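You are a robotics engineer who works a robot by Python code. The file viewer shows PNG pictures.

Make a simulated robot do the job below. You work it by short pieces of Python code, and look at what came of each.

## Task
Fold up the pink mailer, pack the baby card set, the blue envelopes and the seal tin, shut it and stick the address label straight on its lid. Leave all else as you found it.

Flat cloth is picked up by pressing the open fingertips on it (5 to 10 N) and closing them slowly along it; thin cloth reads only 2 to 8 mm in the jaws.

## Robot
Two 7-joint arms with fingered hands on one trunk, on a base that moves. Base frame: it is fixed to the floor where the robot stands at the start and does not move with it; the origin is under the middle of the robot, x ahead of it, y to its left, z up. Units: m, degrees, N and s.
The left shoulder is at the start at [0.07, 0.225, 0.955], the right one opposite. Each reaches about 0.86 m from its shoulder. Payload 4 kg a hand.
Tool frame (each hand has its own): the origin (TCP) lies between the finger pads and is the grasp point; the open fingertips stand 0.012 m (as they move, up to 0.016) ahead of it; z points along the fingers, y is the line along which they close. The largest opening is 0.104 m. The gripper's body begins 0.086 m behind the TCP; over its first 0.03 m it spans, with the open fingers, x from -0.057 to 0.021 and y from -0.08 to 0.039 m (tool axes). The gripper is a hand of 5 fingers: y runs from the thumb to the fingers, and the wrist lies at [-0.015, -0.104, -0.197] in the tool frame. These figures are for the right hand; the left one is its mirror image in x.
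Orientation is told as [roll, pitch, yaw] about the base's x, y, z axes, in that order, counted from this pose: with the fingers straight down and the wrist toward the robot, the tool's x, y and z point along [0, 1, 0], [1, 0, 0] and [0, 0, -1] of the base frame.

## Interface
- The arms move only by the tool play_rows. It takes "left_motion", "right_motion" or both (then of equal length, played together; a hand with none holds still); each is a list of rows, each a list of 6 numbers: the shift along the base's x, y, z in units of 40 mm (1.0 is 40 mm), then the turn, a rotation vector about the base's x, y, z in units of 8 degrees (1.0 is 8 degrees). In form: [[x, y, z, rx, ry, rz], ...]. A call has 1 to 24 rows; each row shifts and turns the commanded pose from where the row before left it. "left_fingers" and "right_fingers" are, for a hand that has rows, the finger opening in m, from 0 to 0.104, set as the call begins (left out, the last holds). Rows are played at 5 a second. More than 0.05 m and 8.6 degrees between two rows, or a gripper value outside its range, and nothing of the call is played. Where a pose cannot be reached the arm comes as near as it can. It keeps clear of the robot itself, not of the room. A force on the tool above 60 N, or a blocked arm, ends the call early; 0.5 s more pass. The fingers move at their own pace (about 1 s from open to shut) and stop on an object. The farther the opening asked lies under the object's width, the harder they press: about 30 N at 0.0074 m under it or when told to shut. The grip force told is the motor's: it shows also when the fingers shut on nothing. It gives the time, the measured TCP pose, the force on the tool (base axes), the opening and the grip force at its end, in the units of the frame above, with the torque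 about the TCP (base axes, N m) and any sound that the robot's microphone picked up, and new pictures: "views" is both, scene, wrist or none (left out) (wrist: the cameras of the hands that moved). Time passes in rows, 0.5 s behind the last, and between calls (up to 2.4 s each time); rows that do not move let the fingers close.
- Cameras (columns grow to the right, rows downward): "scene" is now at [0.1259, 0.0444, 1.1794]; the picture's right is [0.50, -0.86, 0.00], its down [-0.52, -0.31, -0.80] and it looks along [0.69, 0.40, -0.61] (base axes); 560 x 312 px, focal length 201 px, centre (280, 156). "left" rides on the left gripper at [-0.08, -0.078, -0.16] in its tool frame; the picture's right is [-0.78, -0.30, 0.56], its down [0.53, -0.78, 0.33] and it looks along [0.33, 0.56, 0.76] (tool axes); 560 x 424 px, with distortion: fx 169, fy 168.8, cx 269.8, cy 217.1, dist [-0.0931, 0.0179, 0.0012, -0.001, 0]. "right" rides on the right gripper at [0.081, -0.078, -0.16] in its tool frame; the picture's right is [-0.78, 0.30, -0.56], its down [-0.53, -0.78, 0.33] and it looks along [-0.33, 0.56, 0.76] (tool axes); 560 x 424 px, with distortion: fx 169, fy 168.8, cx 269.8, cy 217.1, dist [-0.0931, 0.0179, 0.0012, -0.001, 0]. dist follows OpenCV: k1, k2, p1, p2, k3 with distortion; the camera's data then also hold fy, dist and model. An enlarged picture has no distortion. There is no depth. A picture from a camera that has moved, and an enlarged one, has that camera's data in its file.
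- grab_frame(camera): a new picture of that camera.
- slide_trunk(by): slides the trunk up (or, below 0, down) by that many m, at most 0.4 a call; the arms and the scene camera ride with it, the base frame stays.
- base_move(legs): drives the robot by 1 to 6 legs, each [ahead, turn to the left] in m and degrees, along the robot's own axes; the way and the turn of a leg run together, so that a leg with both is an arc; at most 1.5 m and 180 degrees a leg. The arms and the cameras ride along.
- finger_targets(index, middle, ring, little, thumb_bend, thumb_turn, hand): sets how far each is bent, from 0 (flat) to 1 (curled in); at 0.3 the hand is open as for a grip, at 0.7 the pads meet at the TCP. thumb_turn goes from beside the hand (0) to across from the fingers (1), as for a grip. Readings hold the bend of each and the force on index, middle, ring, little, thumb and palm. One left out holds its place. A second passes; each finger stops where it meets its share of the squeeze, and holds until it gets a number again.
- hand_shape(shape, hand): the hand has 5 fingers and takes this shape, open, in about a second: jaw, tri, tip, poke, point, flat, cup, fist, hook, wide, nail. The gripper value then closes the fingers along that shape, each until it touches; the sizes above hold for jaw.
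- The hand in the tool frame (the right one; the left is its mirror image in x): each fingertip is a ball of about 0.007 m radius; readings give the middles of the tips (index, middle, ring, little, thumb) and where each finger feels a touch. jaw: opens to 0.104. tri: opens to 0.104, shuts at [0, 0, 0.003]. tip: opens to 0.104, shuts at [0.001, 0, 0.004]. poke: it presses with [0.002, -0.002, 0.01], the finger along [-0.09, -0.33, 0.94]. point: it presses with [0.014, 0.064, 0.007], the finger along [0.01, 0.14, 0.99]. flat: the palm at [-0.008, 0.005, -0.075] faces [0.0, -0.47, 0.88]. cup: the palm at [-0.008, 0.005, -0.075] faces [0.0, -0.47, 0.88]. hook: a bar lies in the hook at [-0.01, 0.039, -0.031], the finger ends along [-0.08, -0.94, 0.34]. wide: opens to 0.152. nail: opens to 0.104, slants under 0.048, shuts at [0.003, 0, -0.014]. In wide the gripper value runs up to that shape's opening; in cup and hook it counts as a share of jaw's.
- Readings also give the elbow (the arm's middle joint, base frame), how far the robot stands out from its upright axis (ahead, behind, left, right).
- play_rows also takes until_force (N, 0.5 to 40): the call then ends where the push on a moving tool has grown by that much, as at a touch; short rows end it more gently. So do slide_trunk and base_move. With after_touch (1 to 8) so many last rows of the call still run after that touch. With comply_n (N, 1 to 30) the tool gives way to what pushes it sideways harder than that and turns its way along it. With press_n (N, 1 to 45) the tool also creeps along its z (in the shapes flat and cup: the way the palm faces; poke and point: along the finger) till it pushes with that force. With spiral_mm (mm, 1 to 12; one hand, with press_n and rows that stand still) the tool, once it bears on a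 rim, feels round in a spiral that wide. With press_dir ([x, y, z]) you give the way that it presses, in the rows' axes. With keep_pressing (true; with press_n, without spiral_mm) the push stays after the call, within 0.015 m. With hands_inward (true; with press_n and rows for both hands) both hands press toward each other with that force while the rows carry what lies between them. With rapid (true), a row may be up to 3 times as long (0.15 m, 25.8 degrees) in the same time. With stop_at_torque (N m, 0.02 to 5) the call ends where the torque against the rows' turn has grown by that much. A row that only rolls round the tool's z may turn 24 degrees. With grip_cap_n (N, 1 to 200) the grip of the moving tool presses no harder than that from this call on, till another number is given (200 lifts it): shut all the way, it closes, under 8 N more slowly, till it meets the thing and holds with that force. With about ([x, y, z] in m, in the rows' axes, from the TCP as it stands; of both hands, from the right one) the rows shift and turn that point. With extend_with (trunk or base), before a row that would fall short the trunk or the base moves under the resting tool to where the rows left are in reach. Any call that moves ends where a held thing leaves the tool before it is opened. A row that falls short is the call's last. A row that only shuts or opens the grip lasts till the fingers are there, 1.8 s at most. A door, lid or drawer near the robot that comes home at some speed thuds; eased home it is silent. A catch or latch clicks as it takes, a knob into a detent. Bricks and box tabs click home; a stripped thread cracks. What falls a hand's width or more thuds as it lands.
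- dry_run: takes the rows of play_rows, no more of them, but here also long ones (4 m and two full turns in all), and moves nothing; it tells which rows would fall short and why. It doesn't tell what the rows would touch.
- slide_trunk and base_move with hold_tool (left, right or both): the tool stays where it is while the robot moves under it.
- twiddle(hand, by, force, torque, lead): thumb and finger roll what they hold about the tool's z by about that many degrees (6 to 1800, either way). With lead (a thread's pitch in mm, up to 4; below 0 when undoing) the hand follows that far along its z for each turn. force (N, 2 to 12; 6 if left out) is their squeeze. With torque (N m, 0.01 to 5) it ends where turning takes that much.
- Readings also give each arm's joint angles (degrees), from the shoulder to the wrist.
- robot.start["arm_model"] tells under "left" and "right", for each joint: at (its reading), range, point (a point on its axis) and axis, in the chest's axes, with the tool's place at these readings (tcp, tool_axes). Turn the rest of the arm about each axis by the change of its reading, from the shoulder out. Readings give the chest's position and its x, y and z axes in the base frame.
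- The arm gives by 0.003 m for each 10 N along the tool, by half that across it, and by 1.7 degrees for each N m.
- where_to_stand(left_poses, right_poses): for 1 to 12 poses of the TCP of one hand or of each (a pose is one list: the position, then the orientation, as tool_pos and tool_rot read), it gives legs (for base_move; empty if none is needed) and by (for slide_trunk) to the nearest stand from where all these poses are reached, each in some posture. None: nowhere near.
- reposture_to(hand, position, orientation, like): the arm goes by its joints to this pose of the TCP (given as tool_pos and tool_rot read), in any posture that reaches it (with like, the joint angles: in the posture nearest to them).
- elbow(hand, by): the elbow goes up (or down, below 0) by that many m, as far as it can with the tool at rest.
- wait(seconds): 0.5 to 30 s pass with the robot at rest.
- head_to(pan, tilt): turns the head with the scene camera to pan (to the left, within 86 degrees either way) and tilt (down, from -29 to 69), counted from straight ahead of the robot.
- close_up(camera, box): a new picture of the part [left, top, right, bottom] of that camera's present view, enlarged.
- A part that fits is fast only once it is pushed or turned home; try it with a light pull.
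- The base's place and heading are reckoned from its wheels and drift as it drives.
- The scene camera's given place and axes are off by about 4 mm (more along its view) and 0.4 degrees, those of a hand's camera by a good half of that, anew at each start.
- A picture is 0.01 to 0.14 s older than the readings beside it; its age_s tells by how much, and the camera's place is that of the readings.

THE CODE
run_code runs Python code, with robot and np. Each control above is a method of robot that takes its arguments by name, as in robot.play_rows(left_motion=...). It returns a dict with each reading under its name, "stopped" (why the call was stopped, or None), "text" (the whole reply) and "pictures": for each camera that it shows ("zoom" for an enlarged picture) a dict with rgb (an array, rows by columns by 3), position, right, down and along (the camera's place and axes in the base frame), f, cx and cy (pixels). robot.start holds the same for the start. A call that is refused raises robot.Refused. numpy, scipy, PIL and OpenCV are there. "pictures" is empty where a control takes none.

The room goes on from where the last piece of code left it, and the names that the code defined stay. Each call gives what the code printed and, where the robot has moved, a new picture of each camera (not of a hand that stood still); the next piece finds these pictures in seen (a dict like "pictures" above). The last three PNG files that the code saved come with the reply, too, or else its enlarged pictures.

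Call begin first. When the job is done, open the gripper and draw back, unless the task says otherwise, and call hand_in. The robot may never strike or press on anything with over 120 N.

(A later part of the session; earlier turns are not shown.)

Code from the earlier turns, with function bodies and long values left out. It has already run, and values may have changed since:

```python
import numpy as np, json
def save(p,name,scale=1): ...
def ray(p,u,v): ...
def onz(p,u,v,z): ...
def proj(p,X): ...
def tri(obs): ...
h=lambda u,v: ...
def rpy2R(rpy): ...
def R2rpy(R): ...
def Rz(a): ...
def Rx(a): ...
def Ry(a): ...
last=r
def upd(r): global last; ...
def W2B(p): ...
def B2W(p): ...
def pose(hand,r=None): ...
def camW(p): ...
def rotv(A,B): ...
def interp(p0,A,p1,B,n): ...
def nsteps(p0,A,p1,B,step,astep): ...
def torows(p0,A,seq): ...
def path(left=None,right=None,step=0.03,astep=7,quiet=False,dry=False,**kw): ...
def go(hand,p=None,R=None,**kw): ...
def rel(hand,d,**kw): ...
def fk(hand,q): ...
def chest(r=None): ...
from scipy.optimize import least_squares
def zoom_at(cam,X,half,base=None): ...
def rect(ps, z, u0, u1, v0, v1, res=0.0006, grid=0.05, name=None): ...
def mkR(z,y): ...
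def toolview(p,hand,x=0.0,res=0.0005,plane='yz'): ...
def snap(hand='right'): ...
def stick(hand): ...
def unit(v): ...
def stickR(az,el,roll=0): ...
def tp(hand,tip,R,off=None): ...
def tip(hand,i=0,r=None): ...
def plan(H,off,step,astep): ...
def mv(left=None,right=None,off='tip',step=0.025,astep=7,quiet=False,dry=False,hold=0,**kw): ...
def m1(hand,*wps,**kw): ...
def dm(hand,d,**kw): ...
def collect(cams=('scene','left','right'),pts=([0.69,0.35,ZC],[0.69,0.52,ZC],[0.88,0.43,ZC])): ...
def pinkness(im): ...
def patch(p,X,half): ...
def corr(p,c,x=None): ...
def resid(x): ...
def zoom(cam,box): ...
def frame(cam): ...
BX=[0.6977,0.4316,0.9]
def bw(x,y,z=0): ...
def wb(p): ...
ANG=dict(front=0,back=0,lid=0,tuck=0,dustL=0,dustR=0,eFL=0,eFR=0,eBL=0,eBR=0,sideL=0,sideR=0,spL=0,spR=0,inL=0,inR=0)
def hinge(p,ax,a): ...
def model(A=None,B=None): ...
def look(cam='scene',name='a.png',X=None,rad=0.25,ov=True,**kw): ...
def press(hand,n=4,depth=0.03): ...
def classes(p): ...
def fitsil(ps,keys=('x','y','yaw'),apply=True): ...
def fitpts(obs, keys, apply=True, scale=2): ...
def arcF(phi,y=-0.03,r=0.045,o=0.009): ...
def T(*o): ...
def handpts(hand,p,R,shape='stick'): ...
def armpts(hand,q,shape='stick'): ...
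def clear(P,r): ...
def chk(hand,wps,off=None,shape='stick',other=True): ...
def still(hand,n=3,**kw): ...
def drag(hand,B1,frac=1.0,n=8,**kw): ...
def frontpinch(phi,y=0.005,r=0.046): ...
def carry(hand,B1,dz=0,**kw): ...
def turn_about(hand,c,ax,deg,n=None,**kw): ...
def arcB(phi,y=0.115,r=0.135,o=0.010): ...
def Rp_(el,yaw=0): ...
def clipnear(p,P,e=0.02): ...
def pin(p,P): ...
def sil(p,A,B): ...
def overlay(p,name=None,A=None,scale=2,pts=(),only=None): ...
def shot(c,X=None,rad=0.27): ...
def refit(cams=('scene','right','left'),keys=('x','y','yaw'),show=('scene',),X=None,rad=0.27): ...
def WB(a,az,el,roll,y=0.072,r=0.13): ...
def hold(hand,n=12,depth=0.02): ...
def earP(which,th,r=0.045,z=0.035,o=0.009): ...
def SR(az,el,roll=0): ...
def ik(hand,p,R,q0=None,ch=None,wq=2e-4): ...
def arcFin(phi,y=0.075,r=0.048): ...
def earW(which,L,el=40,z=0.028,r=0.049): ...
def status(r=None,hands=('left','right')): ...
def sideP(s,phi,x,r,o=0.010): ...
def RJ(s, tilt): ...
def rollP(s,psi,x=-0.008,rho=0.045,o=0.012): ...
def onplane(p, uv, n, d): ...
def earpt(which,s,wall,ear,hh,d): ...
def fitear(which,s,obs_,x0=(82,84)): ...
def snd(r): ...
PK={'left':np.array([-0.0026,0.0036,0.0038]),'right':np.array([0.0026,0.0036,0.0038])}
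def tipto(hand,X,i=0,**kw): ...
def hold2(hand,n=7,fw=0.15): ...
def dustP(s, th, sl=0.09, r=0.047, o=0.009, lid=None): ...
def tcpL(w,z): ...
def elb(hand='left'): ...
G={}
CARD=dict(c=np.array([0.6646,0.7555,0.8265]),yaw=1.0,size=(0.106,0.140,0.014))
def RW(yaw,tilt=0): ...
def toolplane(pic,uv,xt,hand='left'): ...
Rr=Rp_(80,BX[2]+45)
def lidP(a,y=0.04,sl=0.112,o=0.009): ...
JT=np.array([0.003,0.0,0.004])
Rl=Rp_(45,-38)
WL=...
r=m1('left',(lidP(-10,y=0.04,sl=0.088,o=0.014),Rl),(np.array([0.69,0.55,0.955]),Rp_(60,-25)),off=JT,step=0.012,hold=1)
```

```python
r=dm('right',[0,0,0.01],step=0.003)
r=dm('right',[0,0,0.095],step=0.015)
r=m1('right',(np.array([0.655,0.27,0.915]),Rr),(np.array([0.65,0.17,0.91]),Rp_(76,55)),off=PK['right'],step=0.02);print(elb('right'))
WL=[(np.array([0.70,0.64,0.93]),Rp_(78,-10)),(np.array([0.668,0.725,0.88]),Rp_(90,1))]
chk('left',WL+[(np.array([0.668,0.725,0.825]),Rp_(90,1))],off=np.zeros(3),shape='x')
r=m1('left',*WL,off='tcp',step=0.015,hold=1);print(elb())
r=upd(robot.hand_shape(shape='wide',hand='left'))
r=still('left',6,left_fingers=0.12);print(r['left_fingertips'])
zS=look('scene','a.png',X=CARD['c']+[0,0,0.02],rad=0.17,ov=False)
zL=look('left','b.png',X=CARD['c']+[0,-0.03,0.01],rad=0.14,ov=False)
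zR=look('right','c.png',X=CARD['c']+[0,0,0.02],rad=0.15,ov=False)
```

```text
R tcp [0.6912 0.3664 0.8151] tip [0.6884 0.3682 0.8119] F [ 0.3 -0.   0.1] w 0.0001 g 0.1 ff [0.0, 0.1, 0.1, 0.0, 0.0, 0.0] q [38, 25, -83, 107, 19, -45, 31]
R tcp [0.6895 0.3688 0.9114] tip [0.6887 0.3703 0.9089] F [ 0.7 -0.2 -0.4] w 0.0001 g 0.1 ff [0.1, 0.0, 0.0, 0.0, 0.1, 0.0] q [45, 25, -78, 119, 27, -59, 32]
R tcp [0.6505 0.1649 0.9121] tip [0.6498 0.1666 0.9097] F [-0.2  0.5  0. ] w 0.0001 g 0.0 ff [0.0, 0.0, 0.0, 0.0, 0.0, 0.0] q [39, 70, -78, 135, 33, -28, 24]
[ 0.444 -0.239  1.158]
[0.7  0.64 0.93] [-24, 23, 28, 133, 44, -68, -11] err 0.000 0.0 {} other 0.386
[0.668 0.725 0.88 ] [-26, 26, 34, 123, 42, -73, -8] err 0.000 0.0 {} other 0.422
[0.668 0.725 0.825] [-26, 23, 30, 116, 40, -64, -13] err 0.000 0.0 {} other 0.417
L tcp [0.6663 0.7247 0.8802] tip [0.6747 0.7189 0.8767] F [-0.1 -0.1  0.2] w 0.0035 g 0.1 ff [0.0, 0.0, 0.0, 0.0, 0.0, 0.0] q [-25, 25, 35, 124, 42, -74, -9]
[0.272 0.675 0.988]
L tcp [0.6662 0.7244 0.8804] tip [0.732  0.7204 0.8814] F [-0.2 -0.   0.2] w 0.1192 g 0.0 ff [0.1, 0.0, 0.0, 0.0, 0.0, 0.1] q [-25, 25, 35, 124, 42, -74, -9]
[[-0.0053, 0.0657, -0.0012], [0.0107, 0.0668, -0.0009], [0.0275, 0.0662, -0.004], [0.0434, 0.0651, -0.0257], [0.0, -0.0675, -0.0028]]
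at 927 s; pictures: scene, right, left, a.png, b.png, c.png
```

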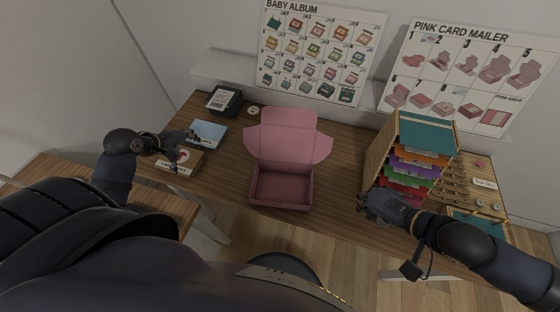

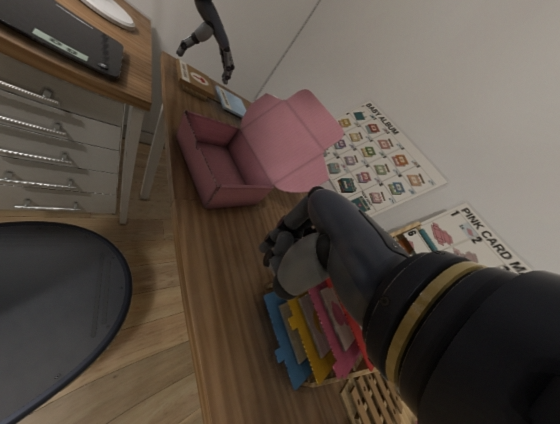

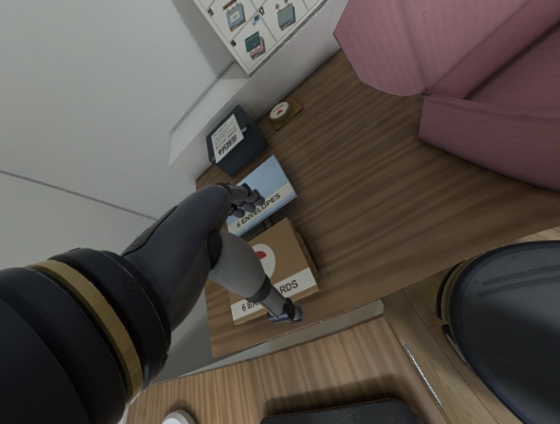

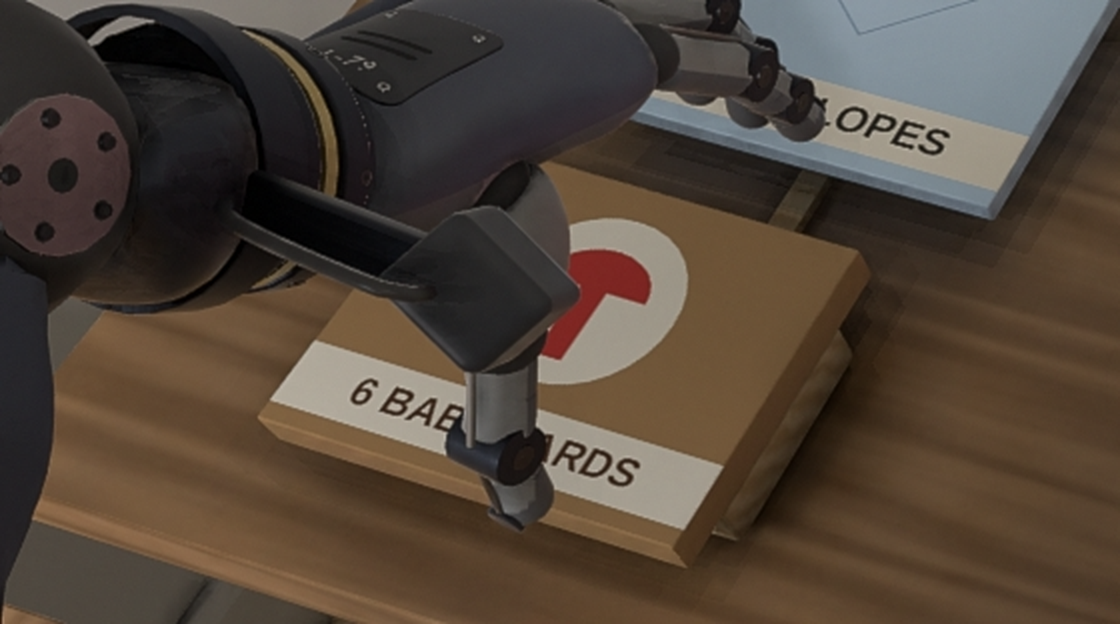

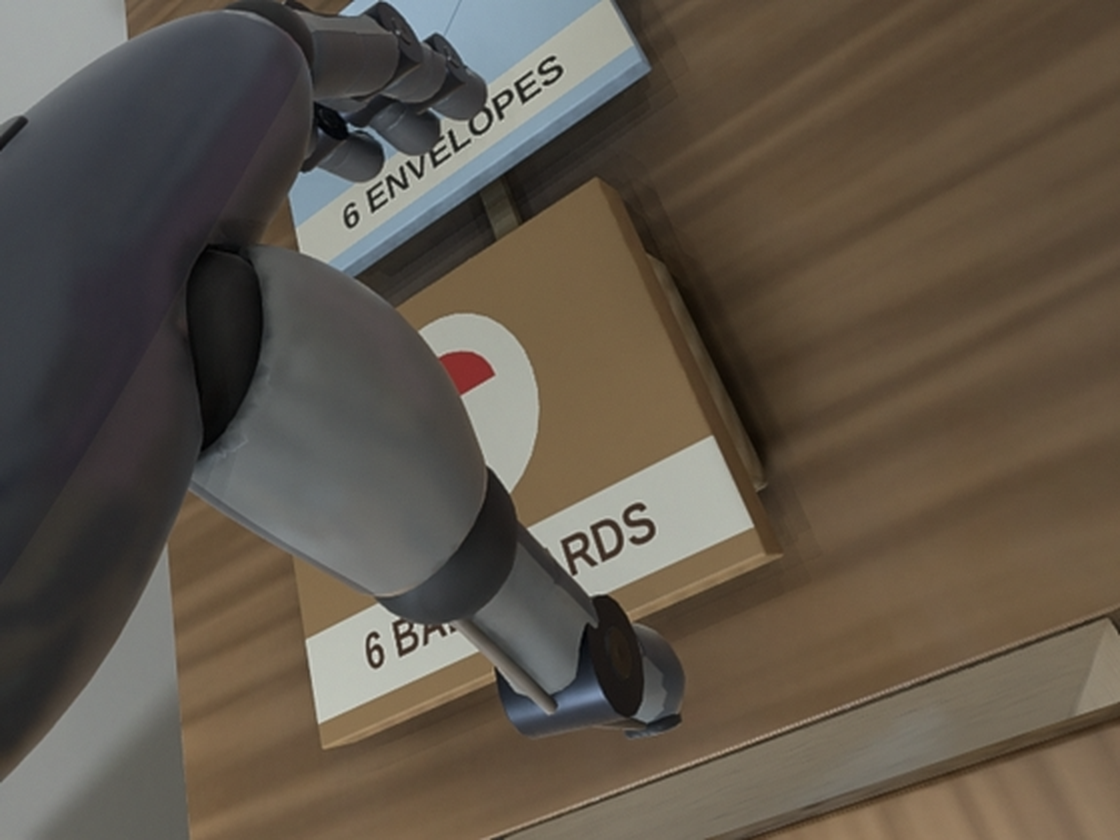

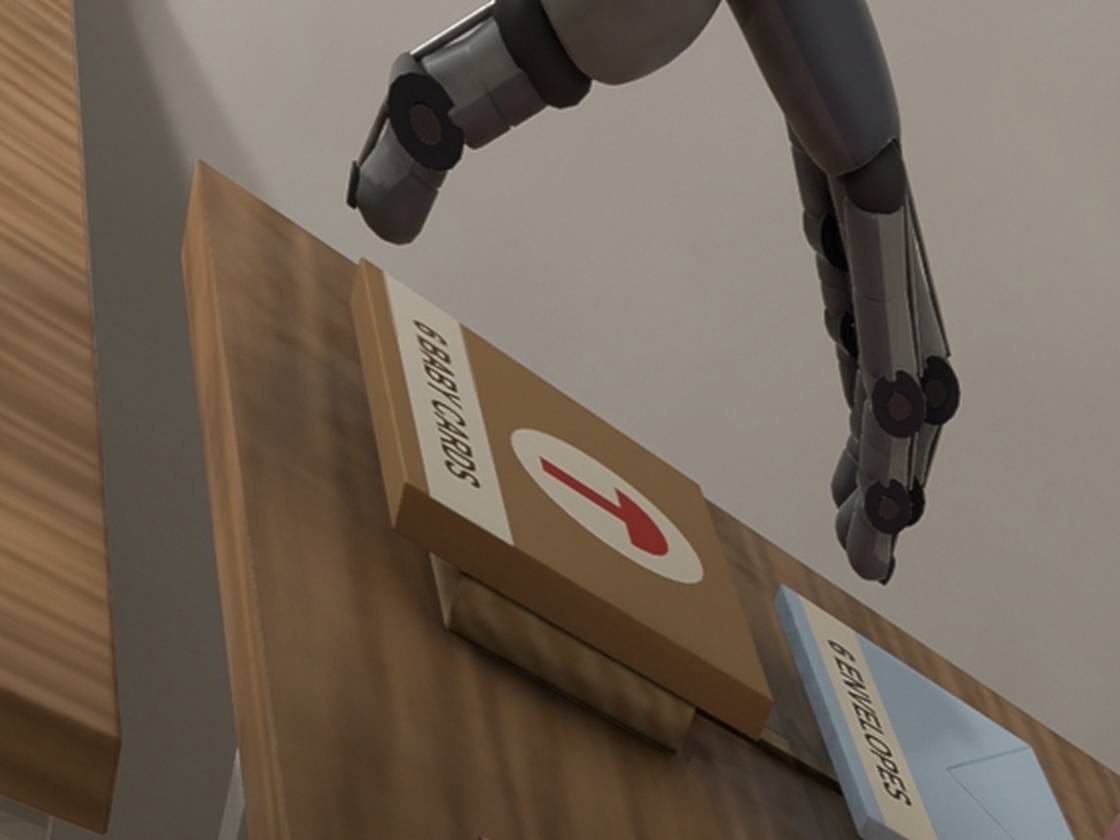

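```python
for k,o in {'fr':((zL,764,553),(zS,673,550),(zR,406,484)),'fl':((zL,321,744),(zS,258,418),(zR,364,258)),'br':((zL,598,177),(zS,858,248),(zR,774,701)),'riser fr bot':((zL,766,487),(zS,736,540),(zR,447,628))}.items():
    X,e=T(*o);G[k]=X;print(k,X,e)
# the bar's right top edge: a line along u, seen in three cameras
def lineU(obs_):
    def f(x):
        out=[]
        for p,uv in obs_:
            o,d=ray(p,*h(*uv));n=np.cross(d,[1,0,0]);n/=np.linalg.norm(n);out.append((np.array([0,x[0],x[1]])-o)@n)
        return out
    s=least_squares(f,[0.73,0.81]);return s.x.round(4),np.round(s.fun,4)
print(lineU([(zL,(519,222)),(zL,(501,182)),(zS,(825,178)),(zS,(797,228)),(zR,(800,752))]))
print(lineU([(zL,(497,238)),(zL,(481,195)),(zS,(803,169)),(zS,(769,221))]))
```

```text
fr [0.614  0.7104 0.8306] [0.0006, 0.0006, 0.0001]
fl [0.6125 0.8502 0.831 ] [0.0012, 0.0008, 0.0004]
br [0.7207 0.7111 0.8324] [0.0011, 0.0015, 0.0004]
riser fr bot [0.6319 0.7125 0.8007] [0.0007, 0.0009, 0.0004]
(array([0.7511, 0.8076]), array([-0.0011,  0.0001,  0.0013, -0.0001, -0.0003]))
(array([0.7562, 0.8149]), array([-0.0003,  0.0003,  0.0002, -0.0002]))
at 927 s; pictures: none, as the robot has not moved
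```

```python
CARD.update(c=np.array([0.6666,0.7807,0.825]),yaw=0.5)
pg=CARD['c']+Rz(0.5)@np.array([0,-0.055,0.0]);Rg=Rp_(90,0.5)
r=m1('left',(pg+[0,0,0.022],Rg),off='tcp',step=0.008,hold=2)
r=m1('left',(pg+[0,0,-0.001],Rg),off='tcp',step=0.004,hold=2,until_force=3)
print([tip('left',i).round(4) for i in range(5)])
r=still('left',10,left_fingers=0.095,grip_cap_n=18)
print([tip('left',i).round(4) for i in range(5)],r.get('left_touch'),r['left_fingertips'])
r=dm('left',[0,0,0.014],step=0.002,hold=4)
print(r.get('left_touch'),r['left_mean force'],r['left_moment'])
zL=look('left','b.png',X=CARD['c']+[0,-0.03,0.01],rad=0.14,ov=False)
zR=look('right','c.png',X=CARD['c']+[0,0,0.02],rad=0.15,ov=False)
```

```text
L tcp [0.6677 0.7266 0.8468] tip [0.7335 0.7219 0.8478] F [0.1 0.3 0.2] w 0.1192 g 0.0 ff [0.0, 0.0, 0.0, 0.0, 0.1, 0.0] q [-25, 23, 33, 119, 41, -69, -13]
L tcp [0.6663 0.7263 0.8242] tip [0.7321 0.7216 0.825 ] F [-0.3  0.1 -0.1] w 0.1192 g 0.1 ff [0.0, 0.0, 0.0, 0.0, 0.0, 0.1] q [-25, 22, 31, 116, 40, -66, -15]
[array([0.7321, 0.7216, 0.825 ]), array([0.733 , 0.7376, 0.8248]), array([0.7323, 0.7544, 0.8279]), array([0.7312, 0.7702, 0.8496]), array([0.5989, 0.7257, 0.8274])]
L tcp [0.6664 0.7256 0.8236] tip [0.7286 0.7197 0.8223] F [-0.4  0.1  1. ] w 0.1017 g 17.5 ff [12.6, 4.2, 3.4, 0.0, 20.7, 0.1] q [-26, 22, 31, 116, 40, -65, -15]
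[array([0.7286, 0.7197, 0.8223]), array([0.727 , 0.7373, 0.8216]), array([0.7273, 0.7535, 0.8254]), array([0.7213, 0.7686, 0.8416]), array([0.6075, 0.7251, 0.8231])] [[-0.0069, 0.0562, -0.0097], [0.0107, 0.0565, 0.0023], [0.027, 0.0553, -0.0013], None, [0.0004, -0.0517, -0.0072]] [[-0.0064, 0.0622, 0.0014], [0.0112, 0.0607, 0.0021], [0.0274, 0.0612, -0.0017], [0.0425, 0.0553, -0.018], [0.0, -0.0589, 0.0004]]
L tcp [0.668  0.7243 0.8371] tip [0.7288 0.7186 0.8361] F [-0.1  0.1 -0.7] w 0.1013 g 18.1 ff [10.8, 3.8, 4.1, 0.0, 18.3, 0.0] q [-25, 22, 32, 118, 41, -67, -14]
[[-0.0074, 0.0547, -0.0094], [0.0112, 0.0566, 0.0028], [0.0276, 0.0559, -0.0011], None, [-0.0007, -0.0539, -0.0064]] [-0.05, 0.1, -0.72] [-0.09, 0.04, 0.01]
at 935 s; pictures: scene, left, b.png, c.png
```

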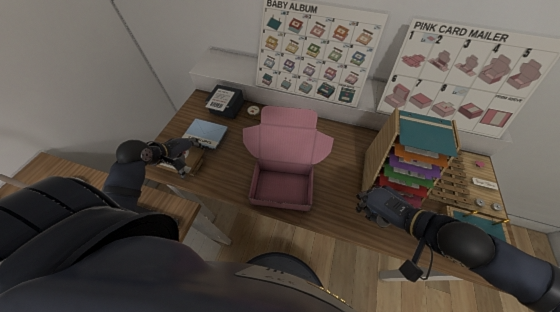

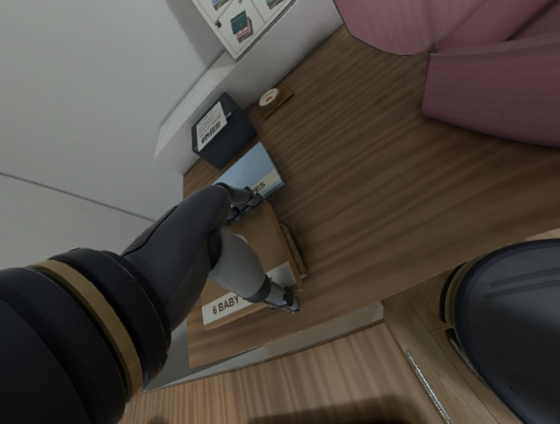

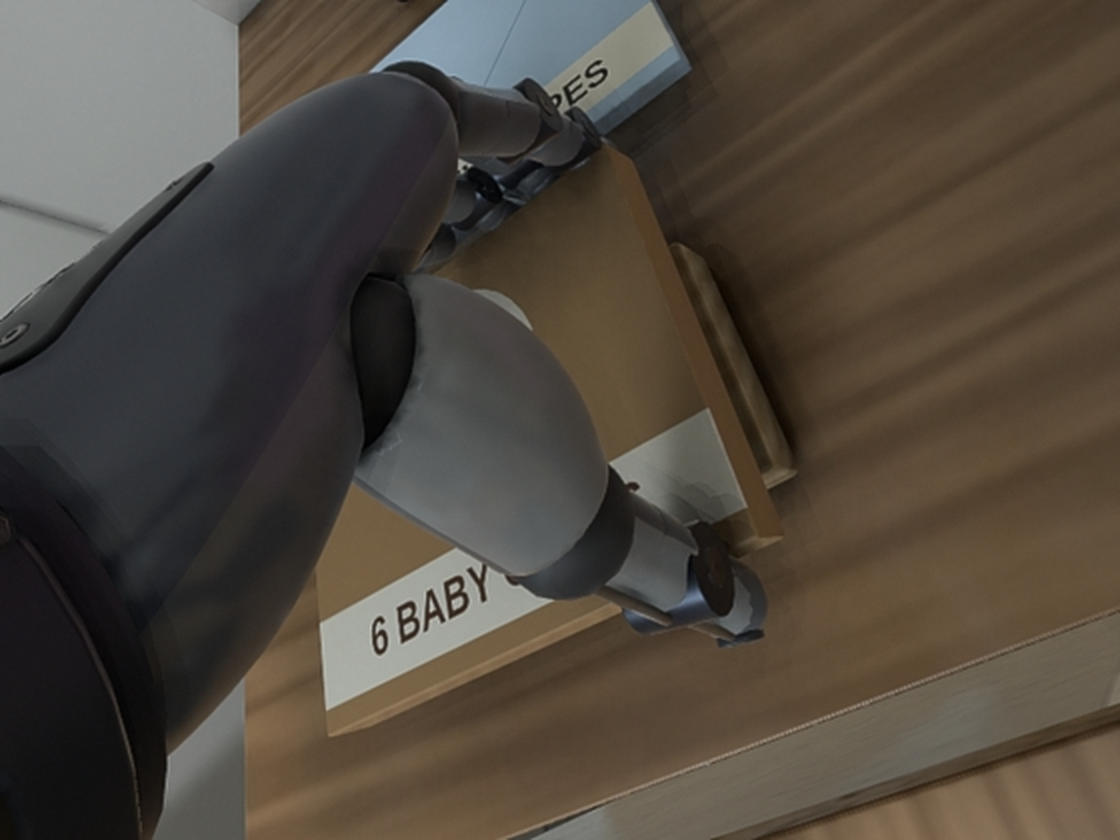

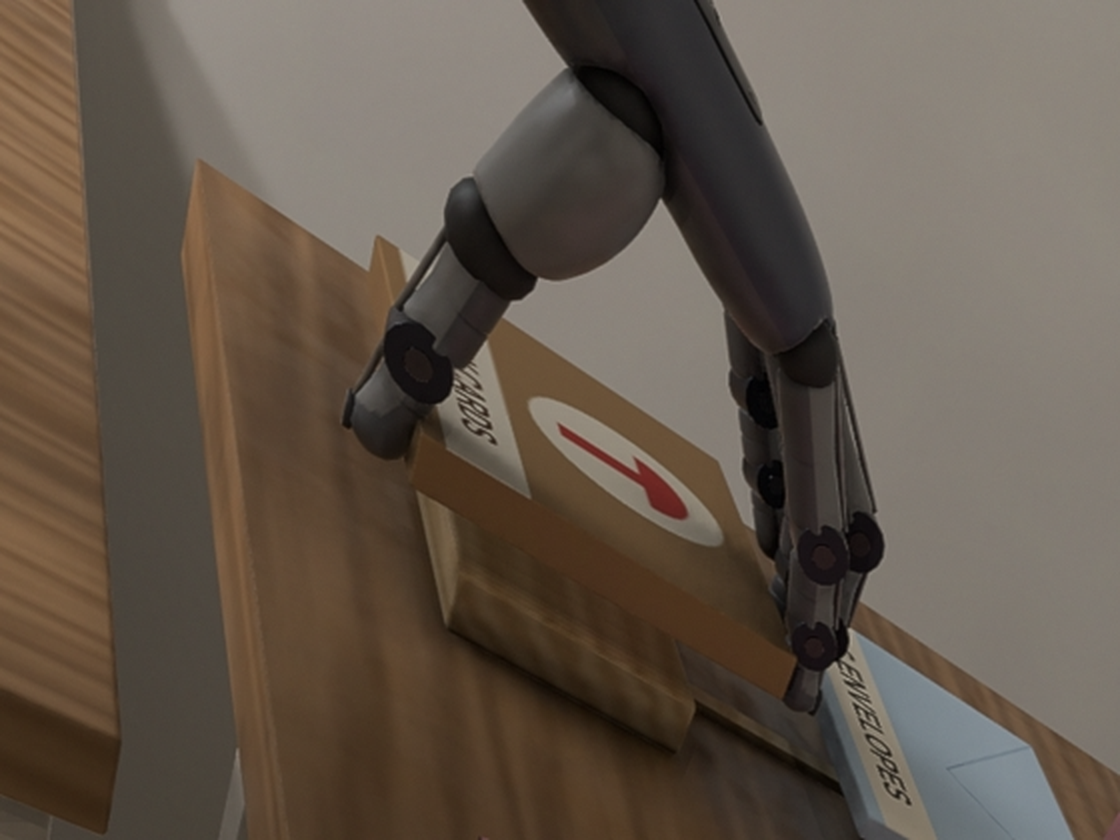

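```python
p,R=pose('left')
for k,o in {'fr top':((zL,754,540),(zR,420,431)),'fl top':((zL,329,733),(zR,378,236)),'br top':((zL,608,143),(zR,796,656))}.items():
    X,e=T(*o);print(k,(R.T@(X-p)).round(4),e)
def packpose(phi,x,ylow,zlow,L,th,ct):
    # pack tilted with its left end down; ct = pack centre in the tool frame
    c,s_=np.cos(np.radians(phi)),np.sin(np.radians(phi))
    Rb=Rz(BX[2])@Rx(-phi)@Rp_(90,0)
    cen=bw(x,ylow-L/2*c+th/2*s_,zlow+L/2*s_+th/2*c)
    return cen-Rb@np.array(ct),Rb
CT=np.array([0.056,0.0008,-0.002])
pp,Rb=packpose(32,-0.005,0.069,0,0.14,0.014,CT);print(wb(pp).round(4),Rb.round(2))
W_=[(np.array([0.66,0.72,0.92]),Rg),(np.array([0.655,0.55,0.935]),Rp_(90,6)),(np.array([0.672,0.40,0.945]),Rz(BX[2])@Rx(-12)@Rp_(90,0)),(pp+[0,0,0.075],Rb)]
chk('left',W_+[(pp,Rb)],off=np.zeros(3),shape='x')
m1('left',*W_,off='tcp',step=0.03,dry=True)
```

```text
fr top [-0.0125 -0.0532 -0.0071] [0.0007, 0.0007]
fl top [ 0.1271 -0.0517 -0.0021] [0.0009, 0.0009]
br top [-0.0161  0.0527 -0.0112] [0.0004, 0.0004]
[-0.0058 -0.0352  0.071 ] [[-0.17  0.98  0.1 ]
 [ 0.83  0.2  -0.52]
 [-0.53  0.   -0.85]]
[0.66 0.72 0.92] [-25, 27, 38, 129, 45, -80, -6] err 0.000 0.0 {} other 0.423
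[0.655 0.55  0.935] [-12, 8, 9, 143, 9, -98, 7] err 0.019 3.3 {} other 0.277
[0.672 0.4   0.945] [-15, -17, -15, 143, -21, -92, 13] err 0.004 0.7 {} other 0.178
[0.688 0.362 0.948] [-19, -19, -7, 142, 1, -81, 17] err 0.000 0.0 {} other 0.190
[0.688 0.362 0.873] [-25, -16, -4, 131, 7, -65, 14] err 0.000 0.0 {} other 0.172
18 left hand would fall short: row 8, 9, 10, 11, 12, 13, 14 (row 8: joint 4 at its end (1 is at the shoulder); short by 0.028 m and 1.0 degrees; another posture of the arm reaches the last pose; with extend_with the robot looks for a place from which the rows are in reach)
left fingertips at the last pose, as now bent (base frame): [[0.821, -0.15, 0.951], [0.827, -0.138, 0.941], [0.832, -0.124, 0.934], [0.837, -0.101, 0.941], [0.714, -0.094, 0.948]]
at 935 s; pictures: scene
```

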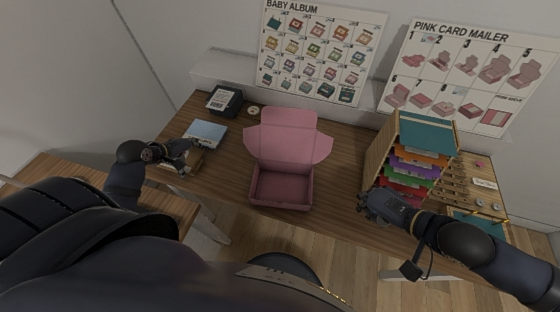

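```python
r=upd(robot.slide_trunk(by=0.10));status(r);print(chest()[0])
LOW=np.array([0.125,0.001,0.010])
def placepose(phi,x,y,z,low):
    Rb=Rz(BX[2])@Rx(-phi)@Rp_(90,0);return bw(x,y,z)-Rb@low,Rb
pp,Rb=placepose(30,-0.005,0.069,0,LOW);print(wb(pp).round(4))
W_=[(np.array([0.66,0.66,0.935]),Rg),(np.array([0.66,0.55,0.935]),Rp_(90,6)),(np.array([0.675,0.41,0.94]),Rz(BX[2])@Rx(-10)@Rp_(90,0)),(pp+[0,0,0.075],Rb)]
chk('left',W_+[(pp,Rb)],off=np.zeros(3),shape='x')
m1('left',*W_,off='tcp',step=0.03,dry=True)
```

```text
L tcp [0.6667 0.7248 0.937 ] tip [0.7275 0.7192 0.9358] F [0.3 0.4 0.2] w 0.1013 g 18.6 ff [10.8, 3.8, 4.6, 0.0, 19.0, 0.0] q [-25, 22, 32, 118, 40, -68, -14]
R tcp [0.652  0.163  1.0125] tip [0.6514 0.1647 1.0101] F [-1.3 -0.6  1.1] w 0.0001 g 0.1 ff [0.0, 0.1, 0.0, 0.0, 0.0, 0.0] q [40, 70, -78, 136, 34, -29, 24]
[0.3017 0.296  1.3555]
[-0.006  -0.0343  0.0712]
[0.66  0.66  0.935] [-26, 15, 26, 126, 30, -69, -9] err 0.000 0.0 {} other 0.373
[0.66  0.55  0.935] [-25, -1, 9, 134, 3, -72, 0] err 0.000 0.0 {} other 0.256
[0.675 0.41  0.94 ] [-25, -15, -9, 131, -16, -69, 13] err 0.000 0.0 {} other 0.142
[0.688 0.363 0.948] [-25, -14, -5, 129, 5, -62, 15] err 0.000 0.0 {} other 0.162
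[0.688 0.363 0.873] [-26, -11, -4, 116, 10, -48, 13] err 0.000 0.0 {} other 0.159
15 every row is in reach
left fingertips at the last pose, as now bent (base frame): [[0.822, -0.15, 0.951], [0.828, -0.138, 0.941], [0.834, -0.123, 0.935], [0.838, -0.101, 0.943], [0.715, -0.094, 0.948]]
at 937 s; pictures: scene, right, left
```

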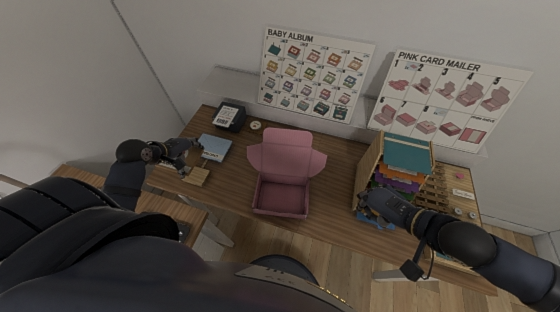

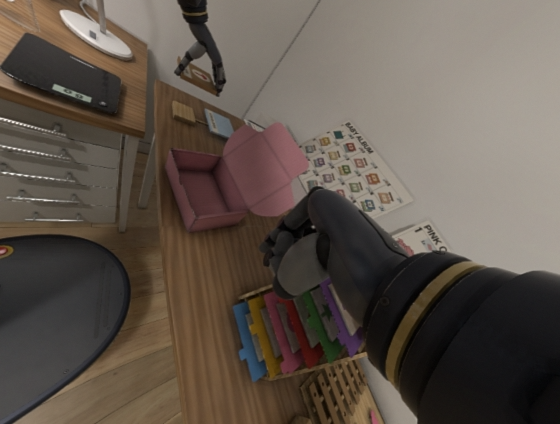

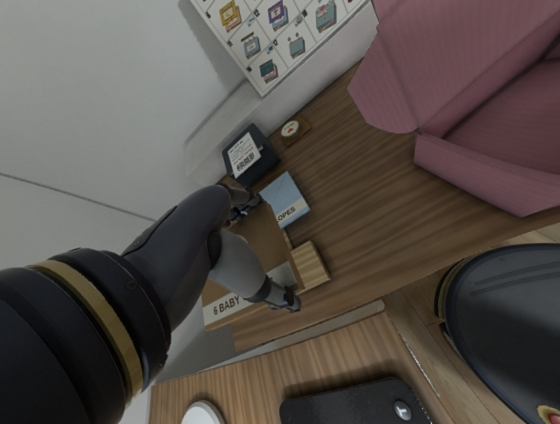

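```python
r=m1('right',(np.array([0.65,0.16,0.90]),Rp_(76,55)),off=PK['right'],step=0.025)
ps=refit(keys=('x','y','yaw'),show=(),cams=('scene','right','left'),X=bw(0.0,0.0,0.05),rad=0.2)
pp,Rb=placepose(30,-0.005,0.069,0,LOW)
W_[-1]=(pp+[0,0,0.075],Rb)
r=m1('left',*W_,off='tcp',step=0.012,astep=3,hold=2);print(elb(),r.get('left_touch'))
zS=look('scene','a.png',X=bw(0,0,0.07),rad=0.2)
zL=look('left','b.png',X=bw(0,0,0.06),rad=0.16,ov=False)
zR=look('right','c.png',X=bw(0,0,0.08),rad=0.15,ov=False)
```

```text
R tcp [0.6497 0.1565 0.9014] tip [0.6491 0.1582 0.899 ] F [ 0.9  0.3 -0.2] w 0.0001 g 0.1 ff [0.0, 0.1, 0.0, 0.1, 0.0, 0.0] q [26, 62, -77, 119, 19, -17, 25]
fit [ 0.687   0.3975 11.5913] {} 4463.0
L tcp [0.689  0.3634 0.9484] tip [0.7497 0.37   0.9504] F [-0.1 -0.1 -0.9] w 0.1018 g 18.0 ff [11.4, 3.8, 4.8, 0.0, 19.7, 0.0] q [-19, 13, -21, 128, 1, -59, 49]
[0.29  0.586 1.047] [[-0.0071, 0.0551, -0.0094], [0.0117, 0.055, 0.0034], [0.0263, 0.0545, 0.0003], None, [-0.0007, -0.0526, -0.0071]]
at 947 s; pictures: scene, right, left, a.png, b.png, c.png
```

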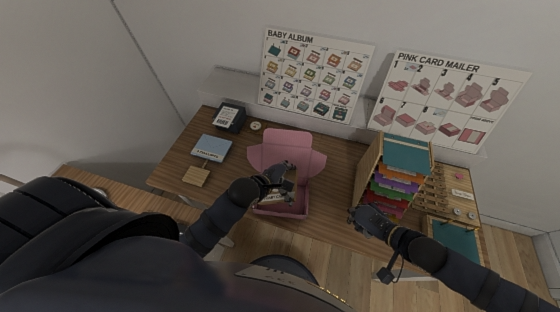

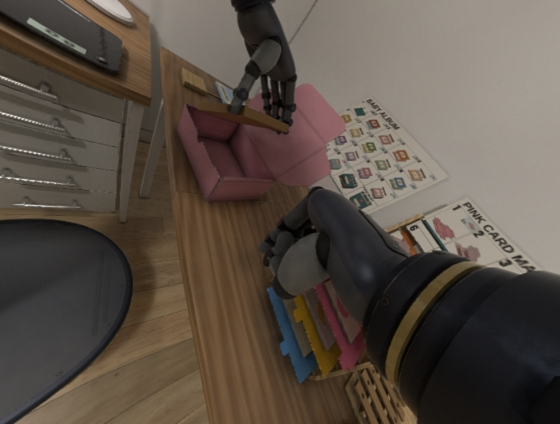

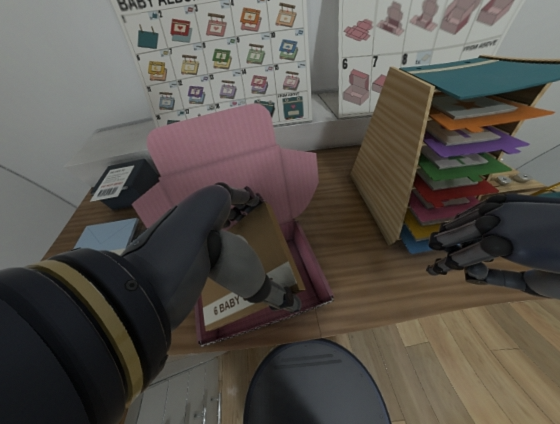

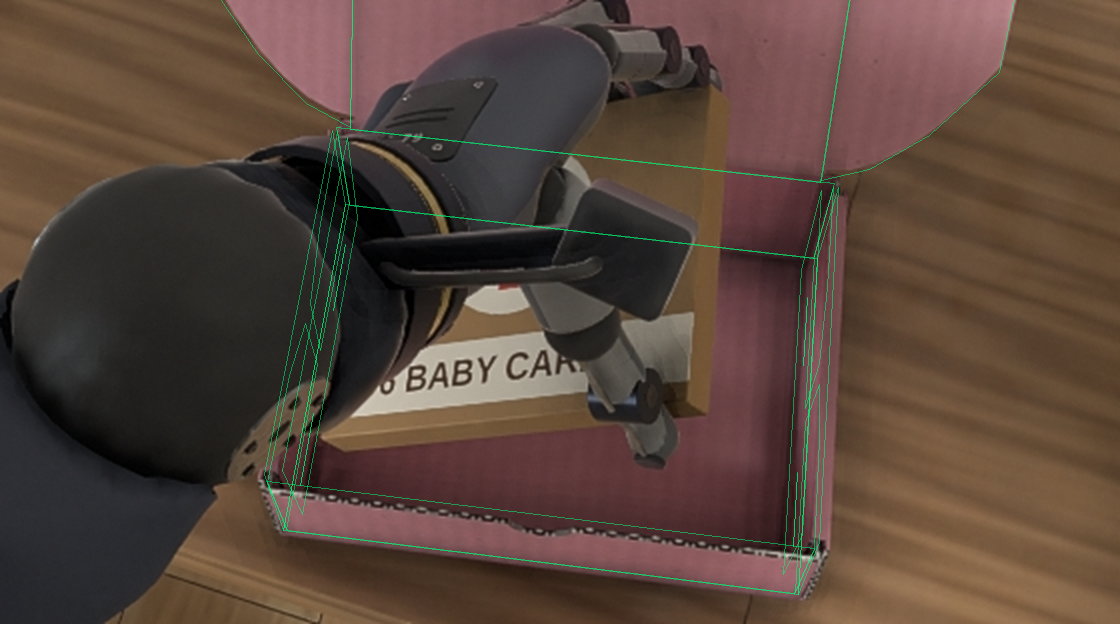

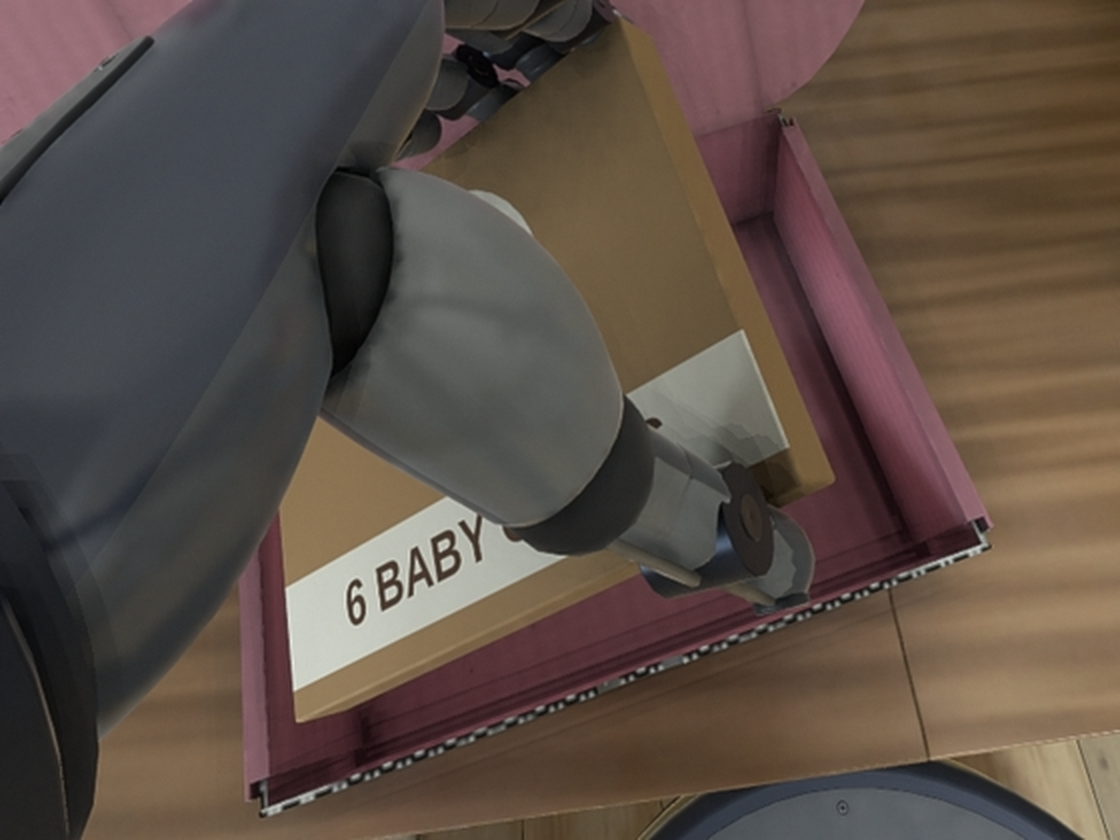

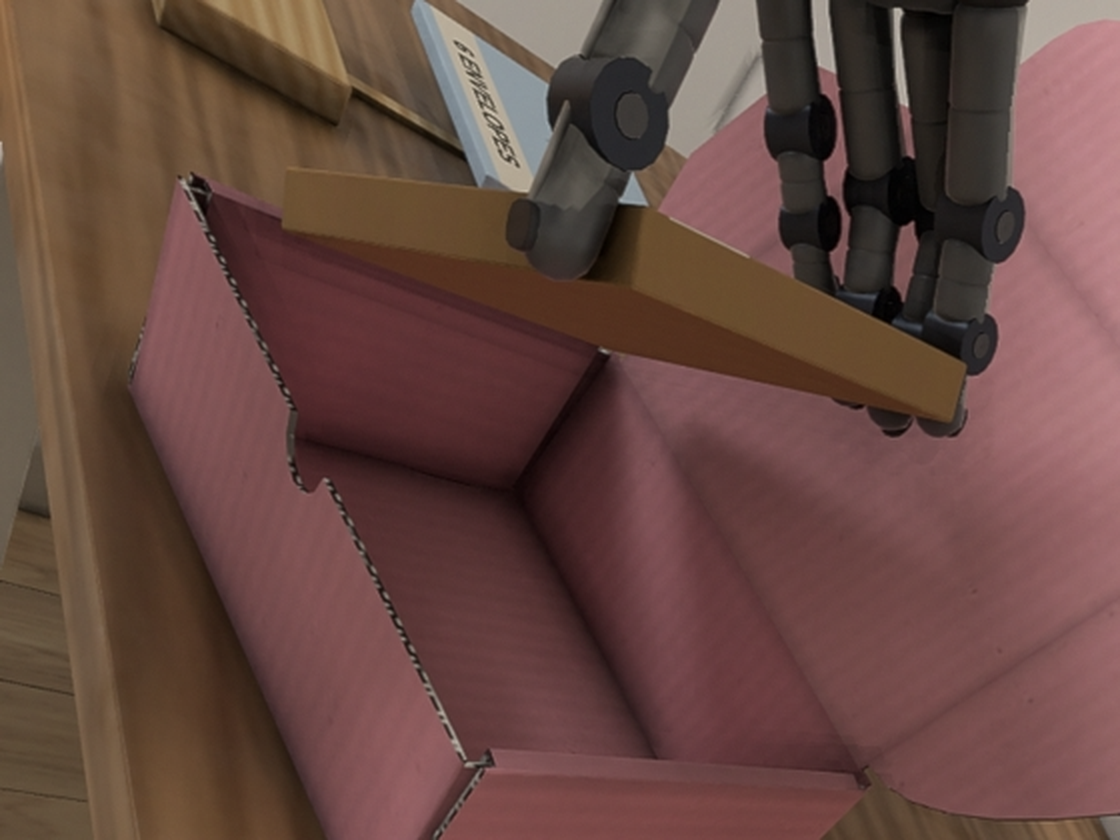

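```python
import inspect
pp,Rb=placepose(30,-0.005,0.069,0,LOW)
print(pp,pose('left'),wb(pose('left')[0]))
look('scene','a.png',rad=0.22,ov=False);look('right','b.png',rad=0.22,ov=False);save(frame('left'),'c.png',2)
```

```text
[0.688  0.3628 0.8727] (array([0.689 , 0.3634, 0.9484]), array([[-0.1751,  0.9792,  0.1023],
       [ 0.8455,  0.2028, -0.494 ],
       [-0.5045,  0.    , -0.8634]])) [-0.0049 -0.0338  0.1469]
at 947 s; pictures: a.png, b.png, c.png
```

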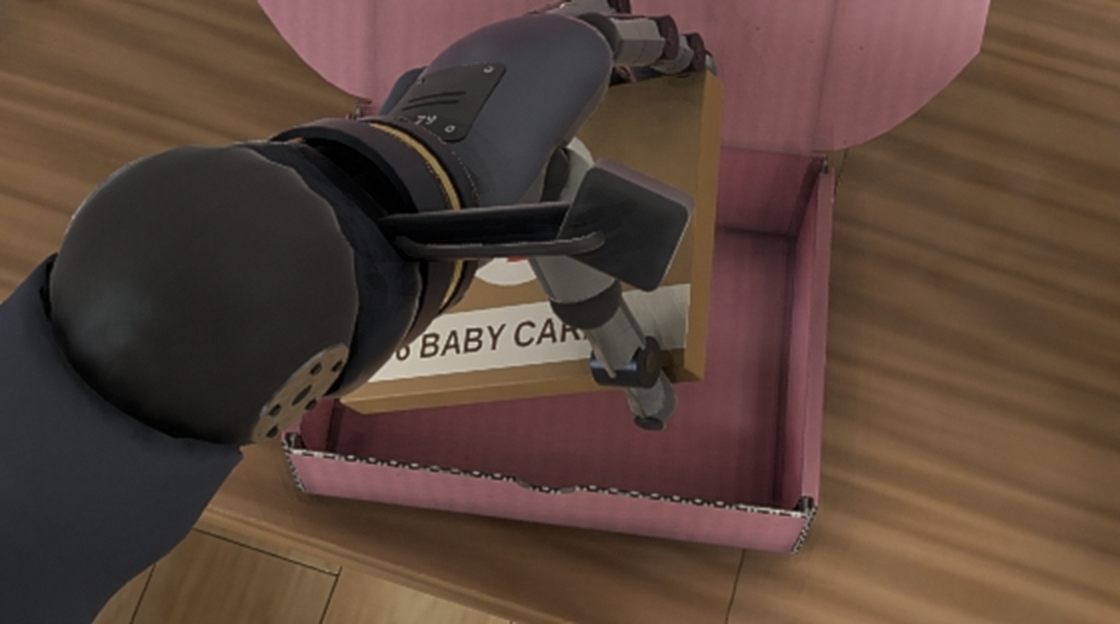

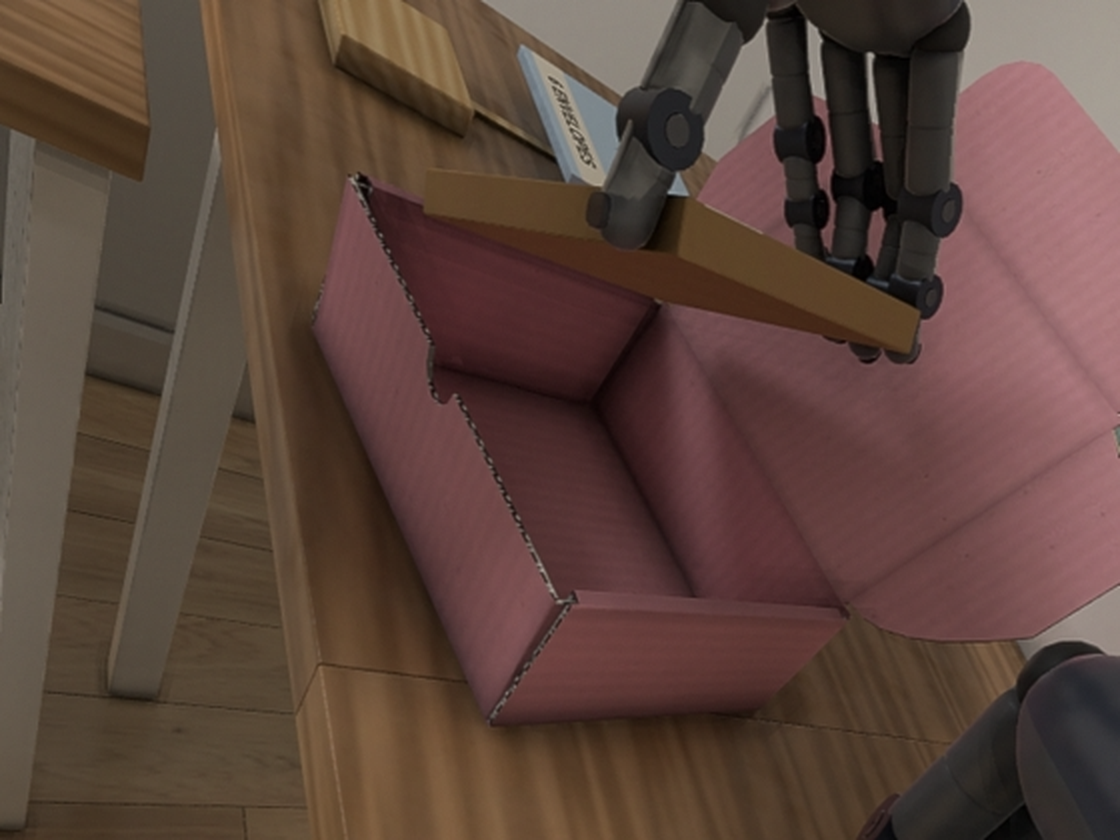

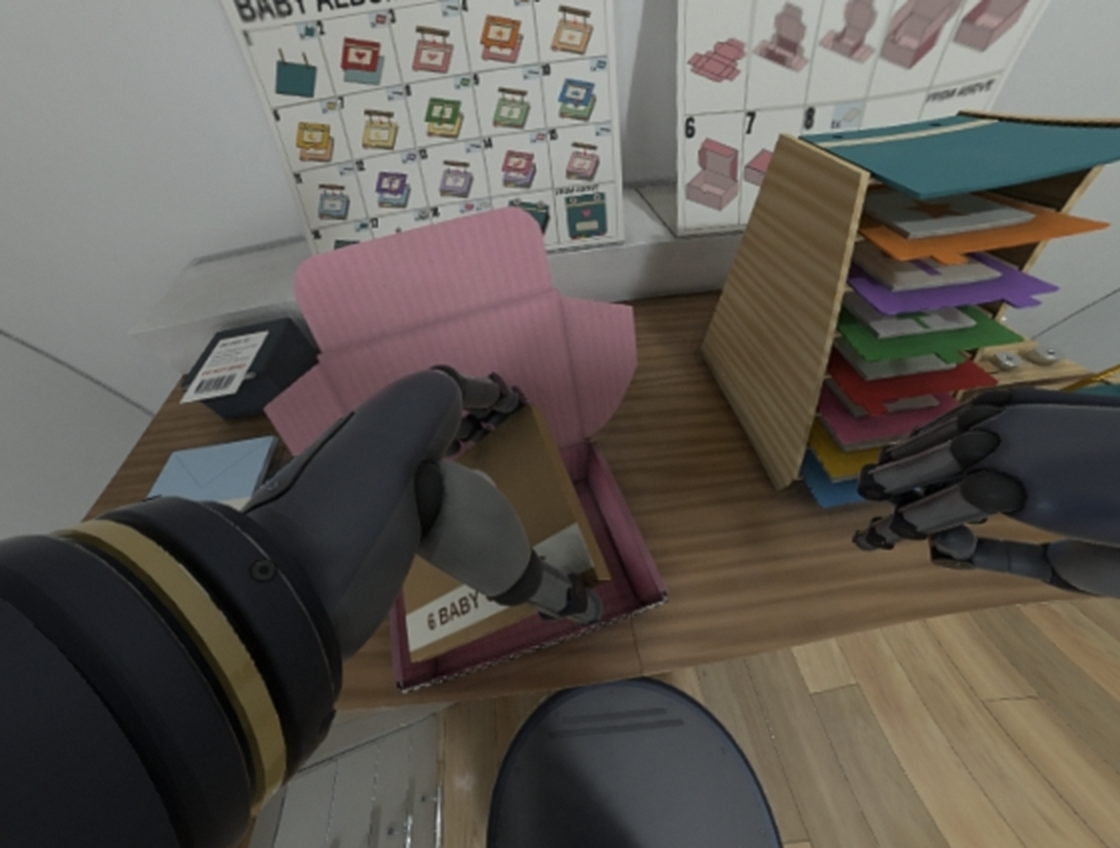

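```python
r=m1('left',(pp+[0,0,0.025],Rb),off='tcp',step=0.006,until_force=1.5)
print([wb(tip('left',i)).round(4) for i in range(5)])
look('scene','a.png',rad=0.16,ov=False);look('right','b.png',rad=0.16,ov=False);look('left','c.png',rad=0.16,ov=False)
```

```text
L tcp [0.6878 0.3632 0.8981] tip [0.7485 0.3698 0.9   ] F [-0.5 -1.1 -1.1] w 0.1018 g 18.1 ff [11.5, 3.8, 4.8, 0.1, 19.7, 0.0] q [-21, 12, -21, 120, 0, -50, 49]
[array([ 0.0547, -0.0395,  0.0985]), array([ 0.0545, -0.0255,  0.0884]), array([ 0.0539, -0.01  ,  0.0831]), array([0.0491, 0.0122, 0.0909]), array([-0.0663, -0.0345,  0.0954])]
at 949 s; pictures: scene, left, a.png, b.png, c.png
```

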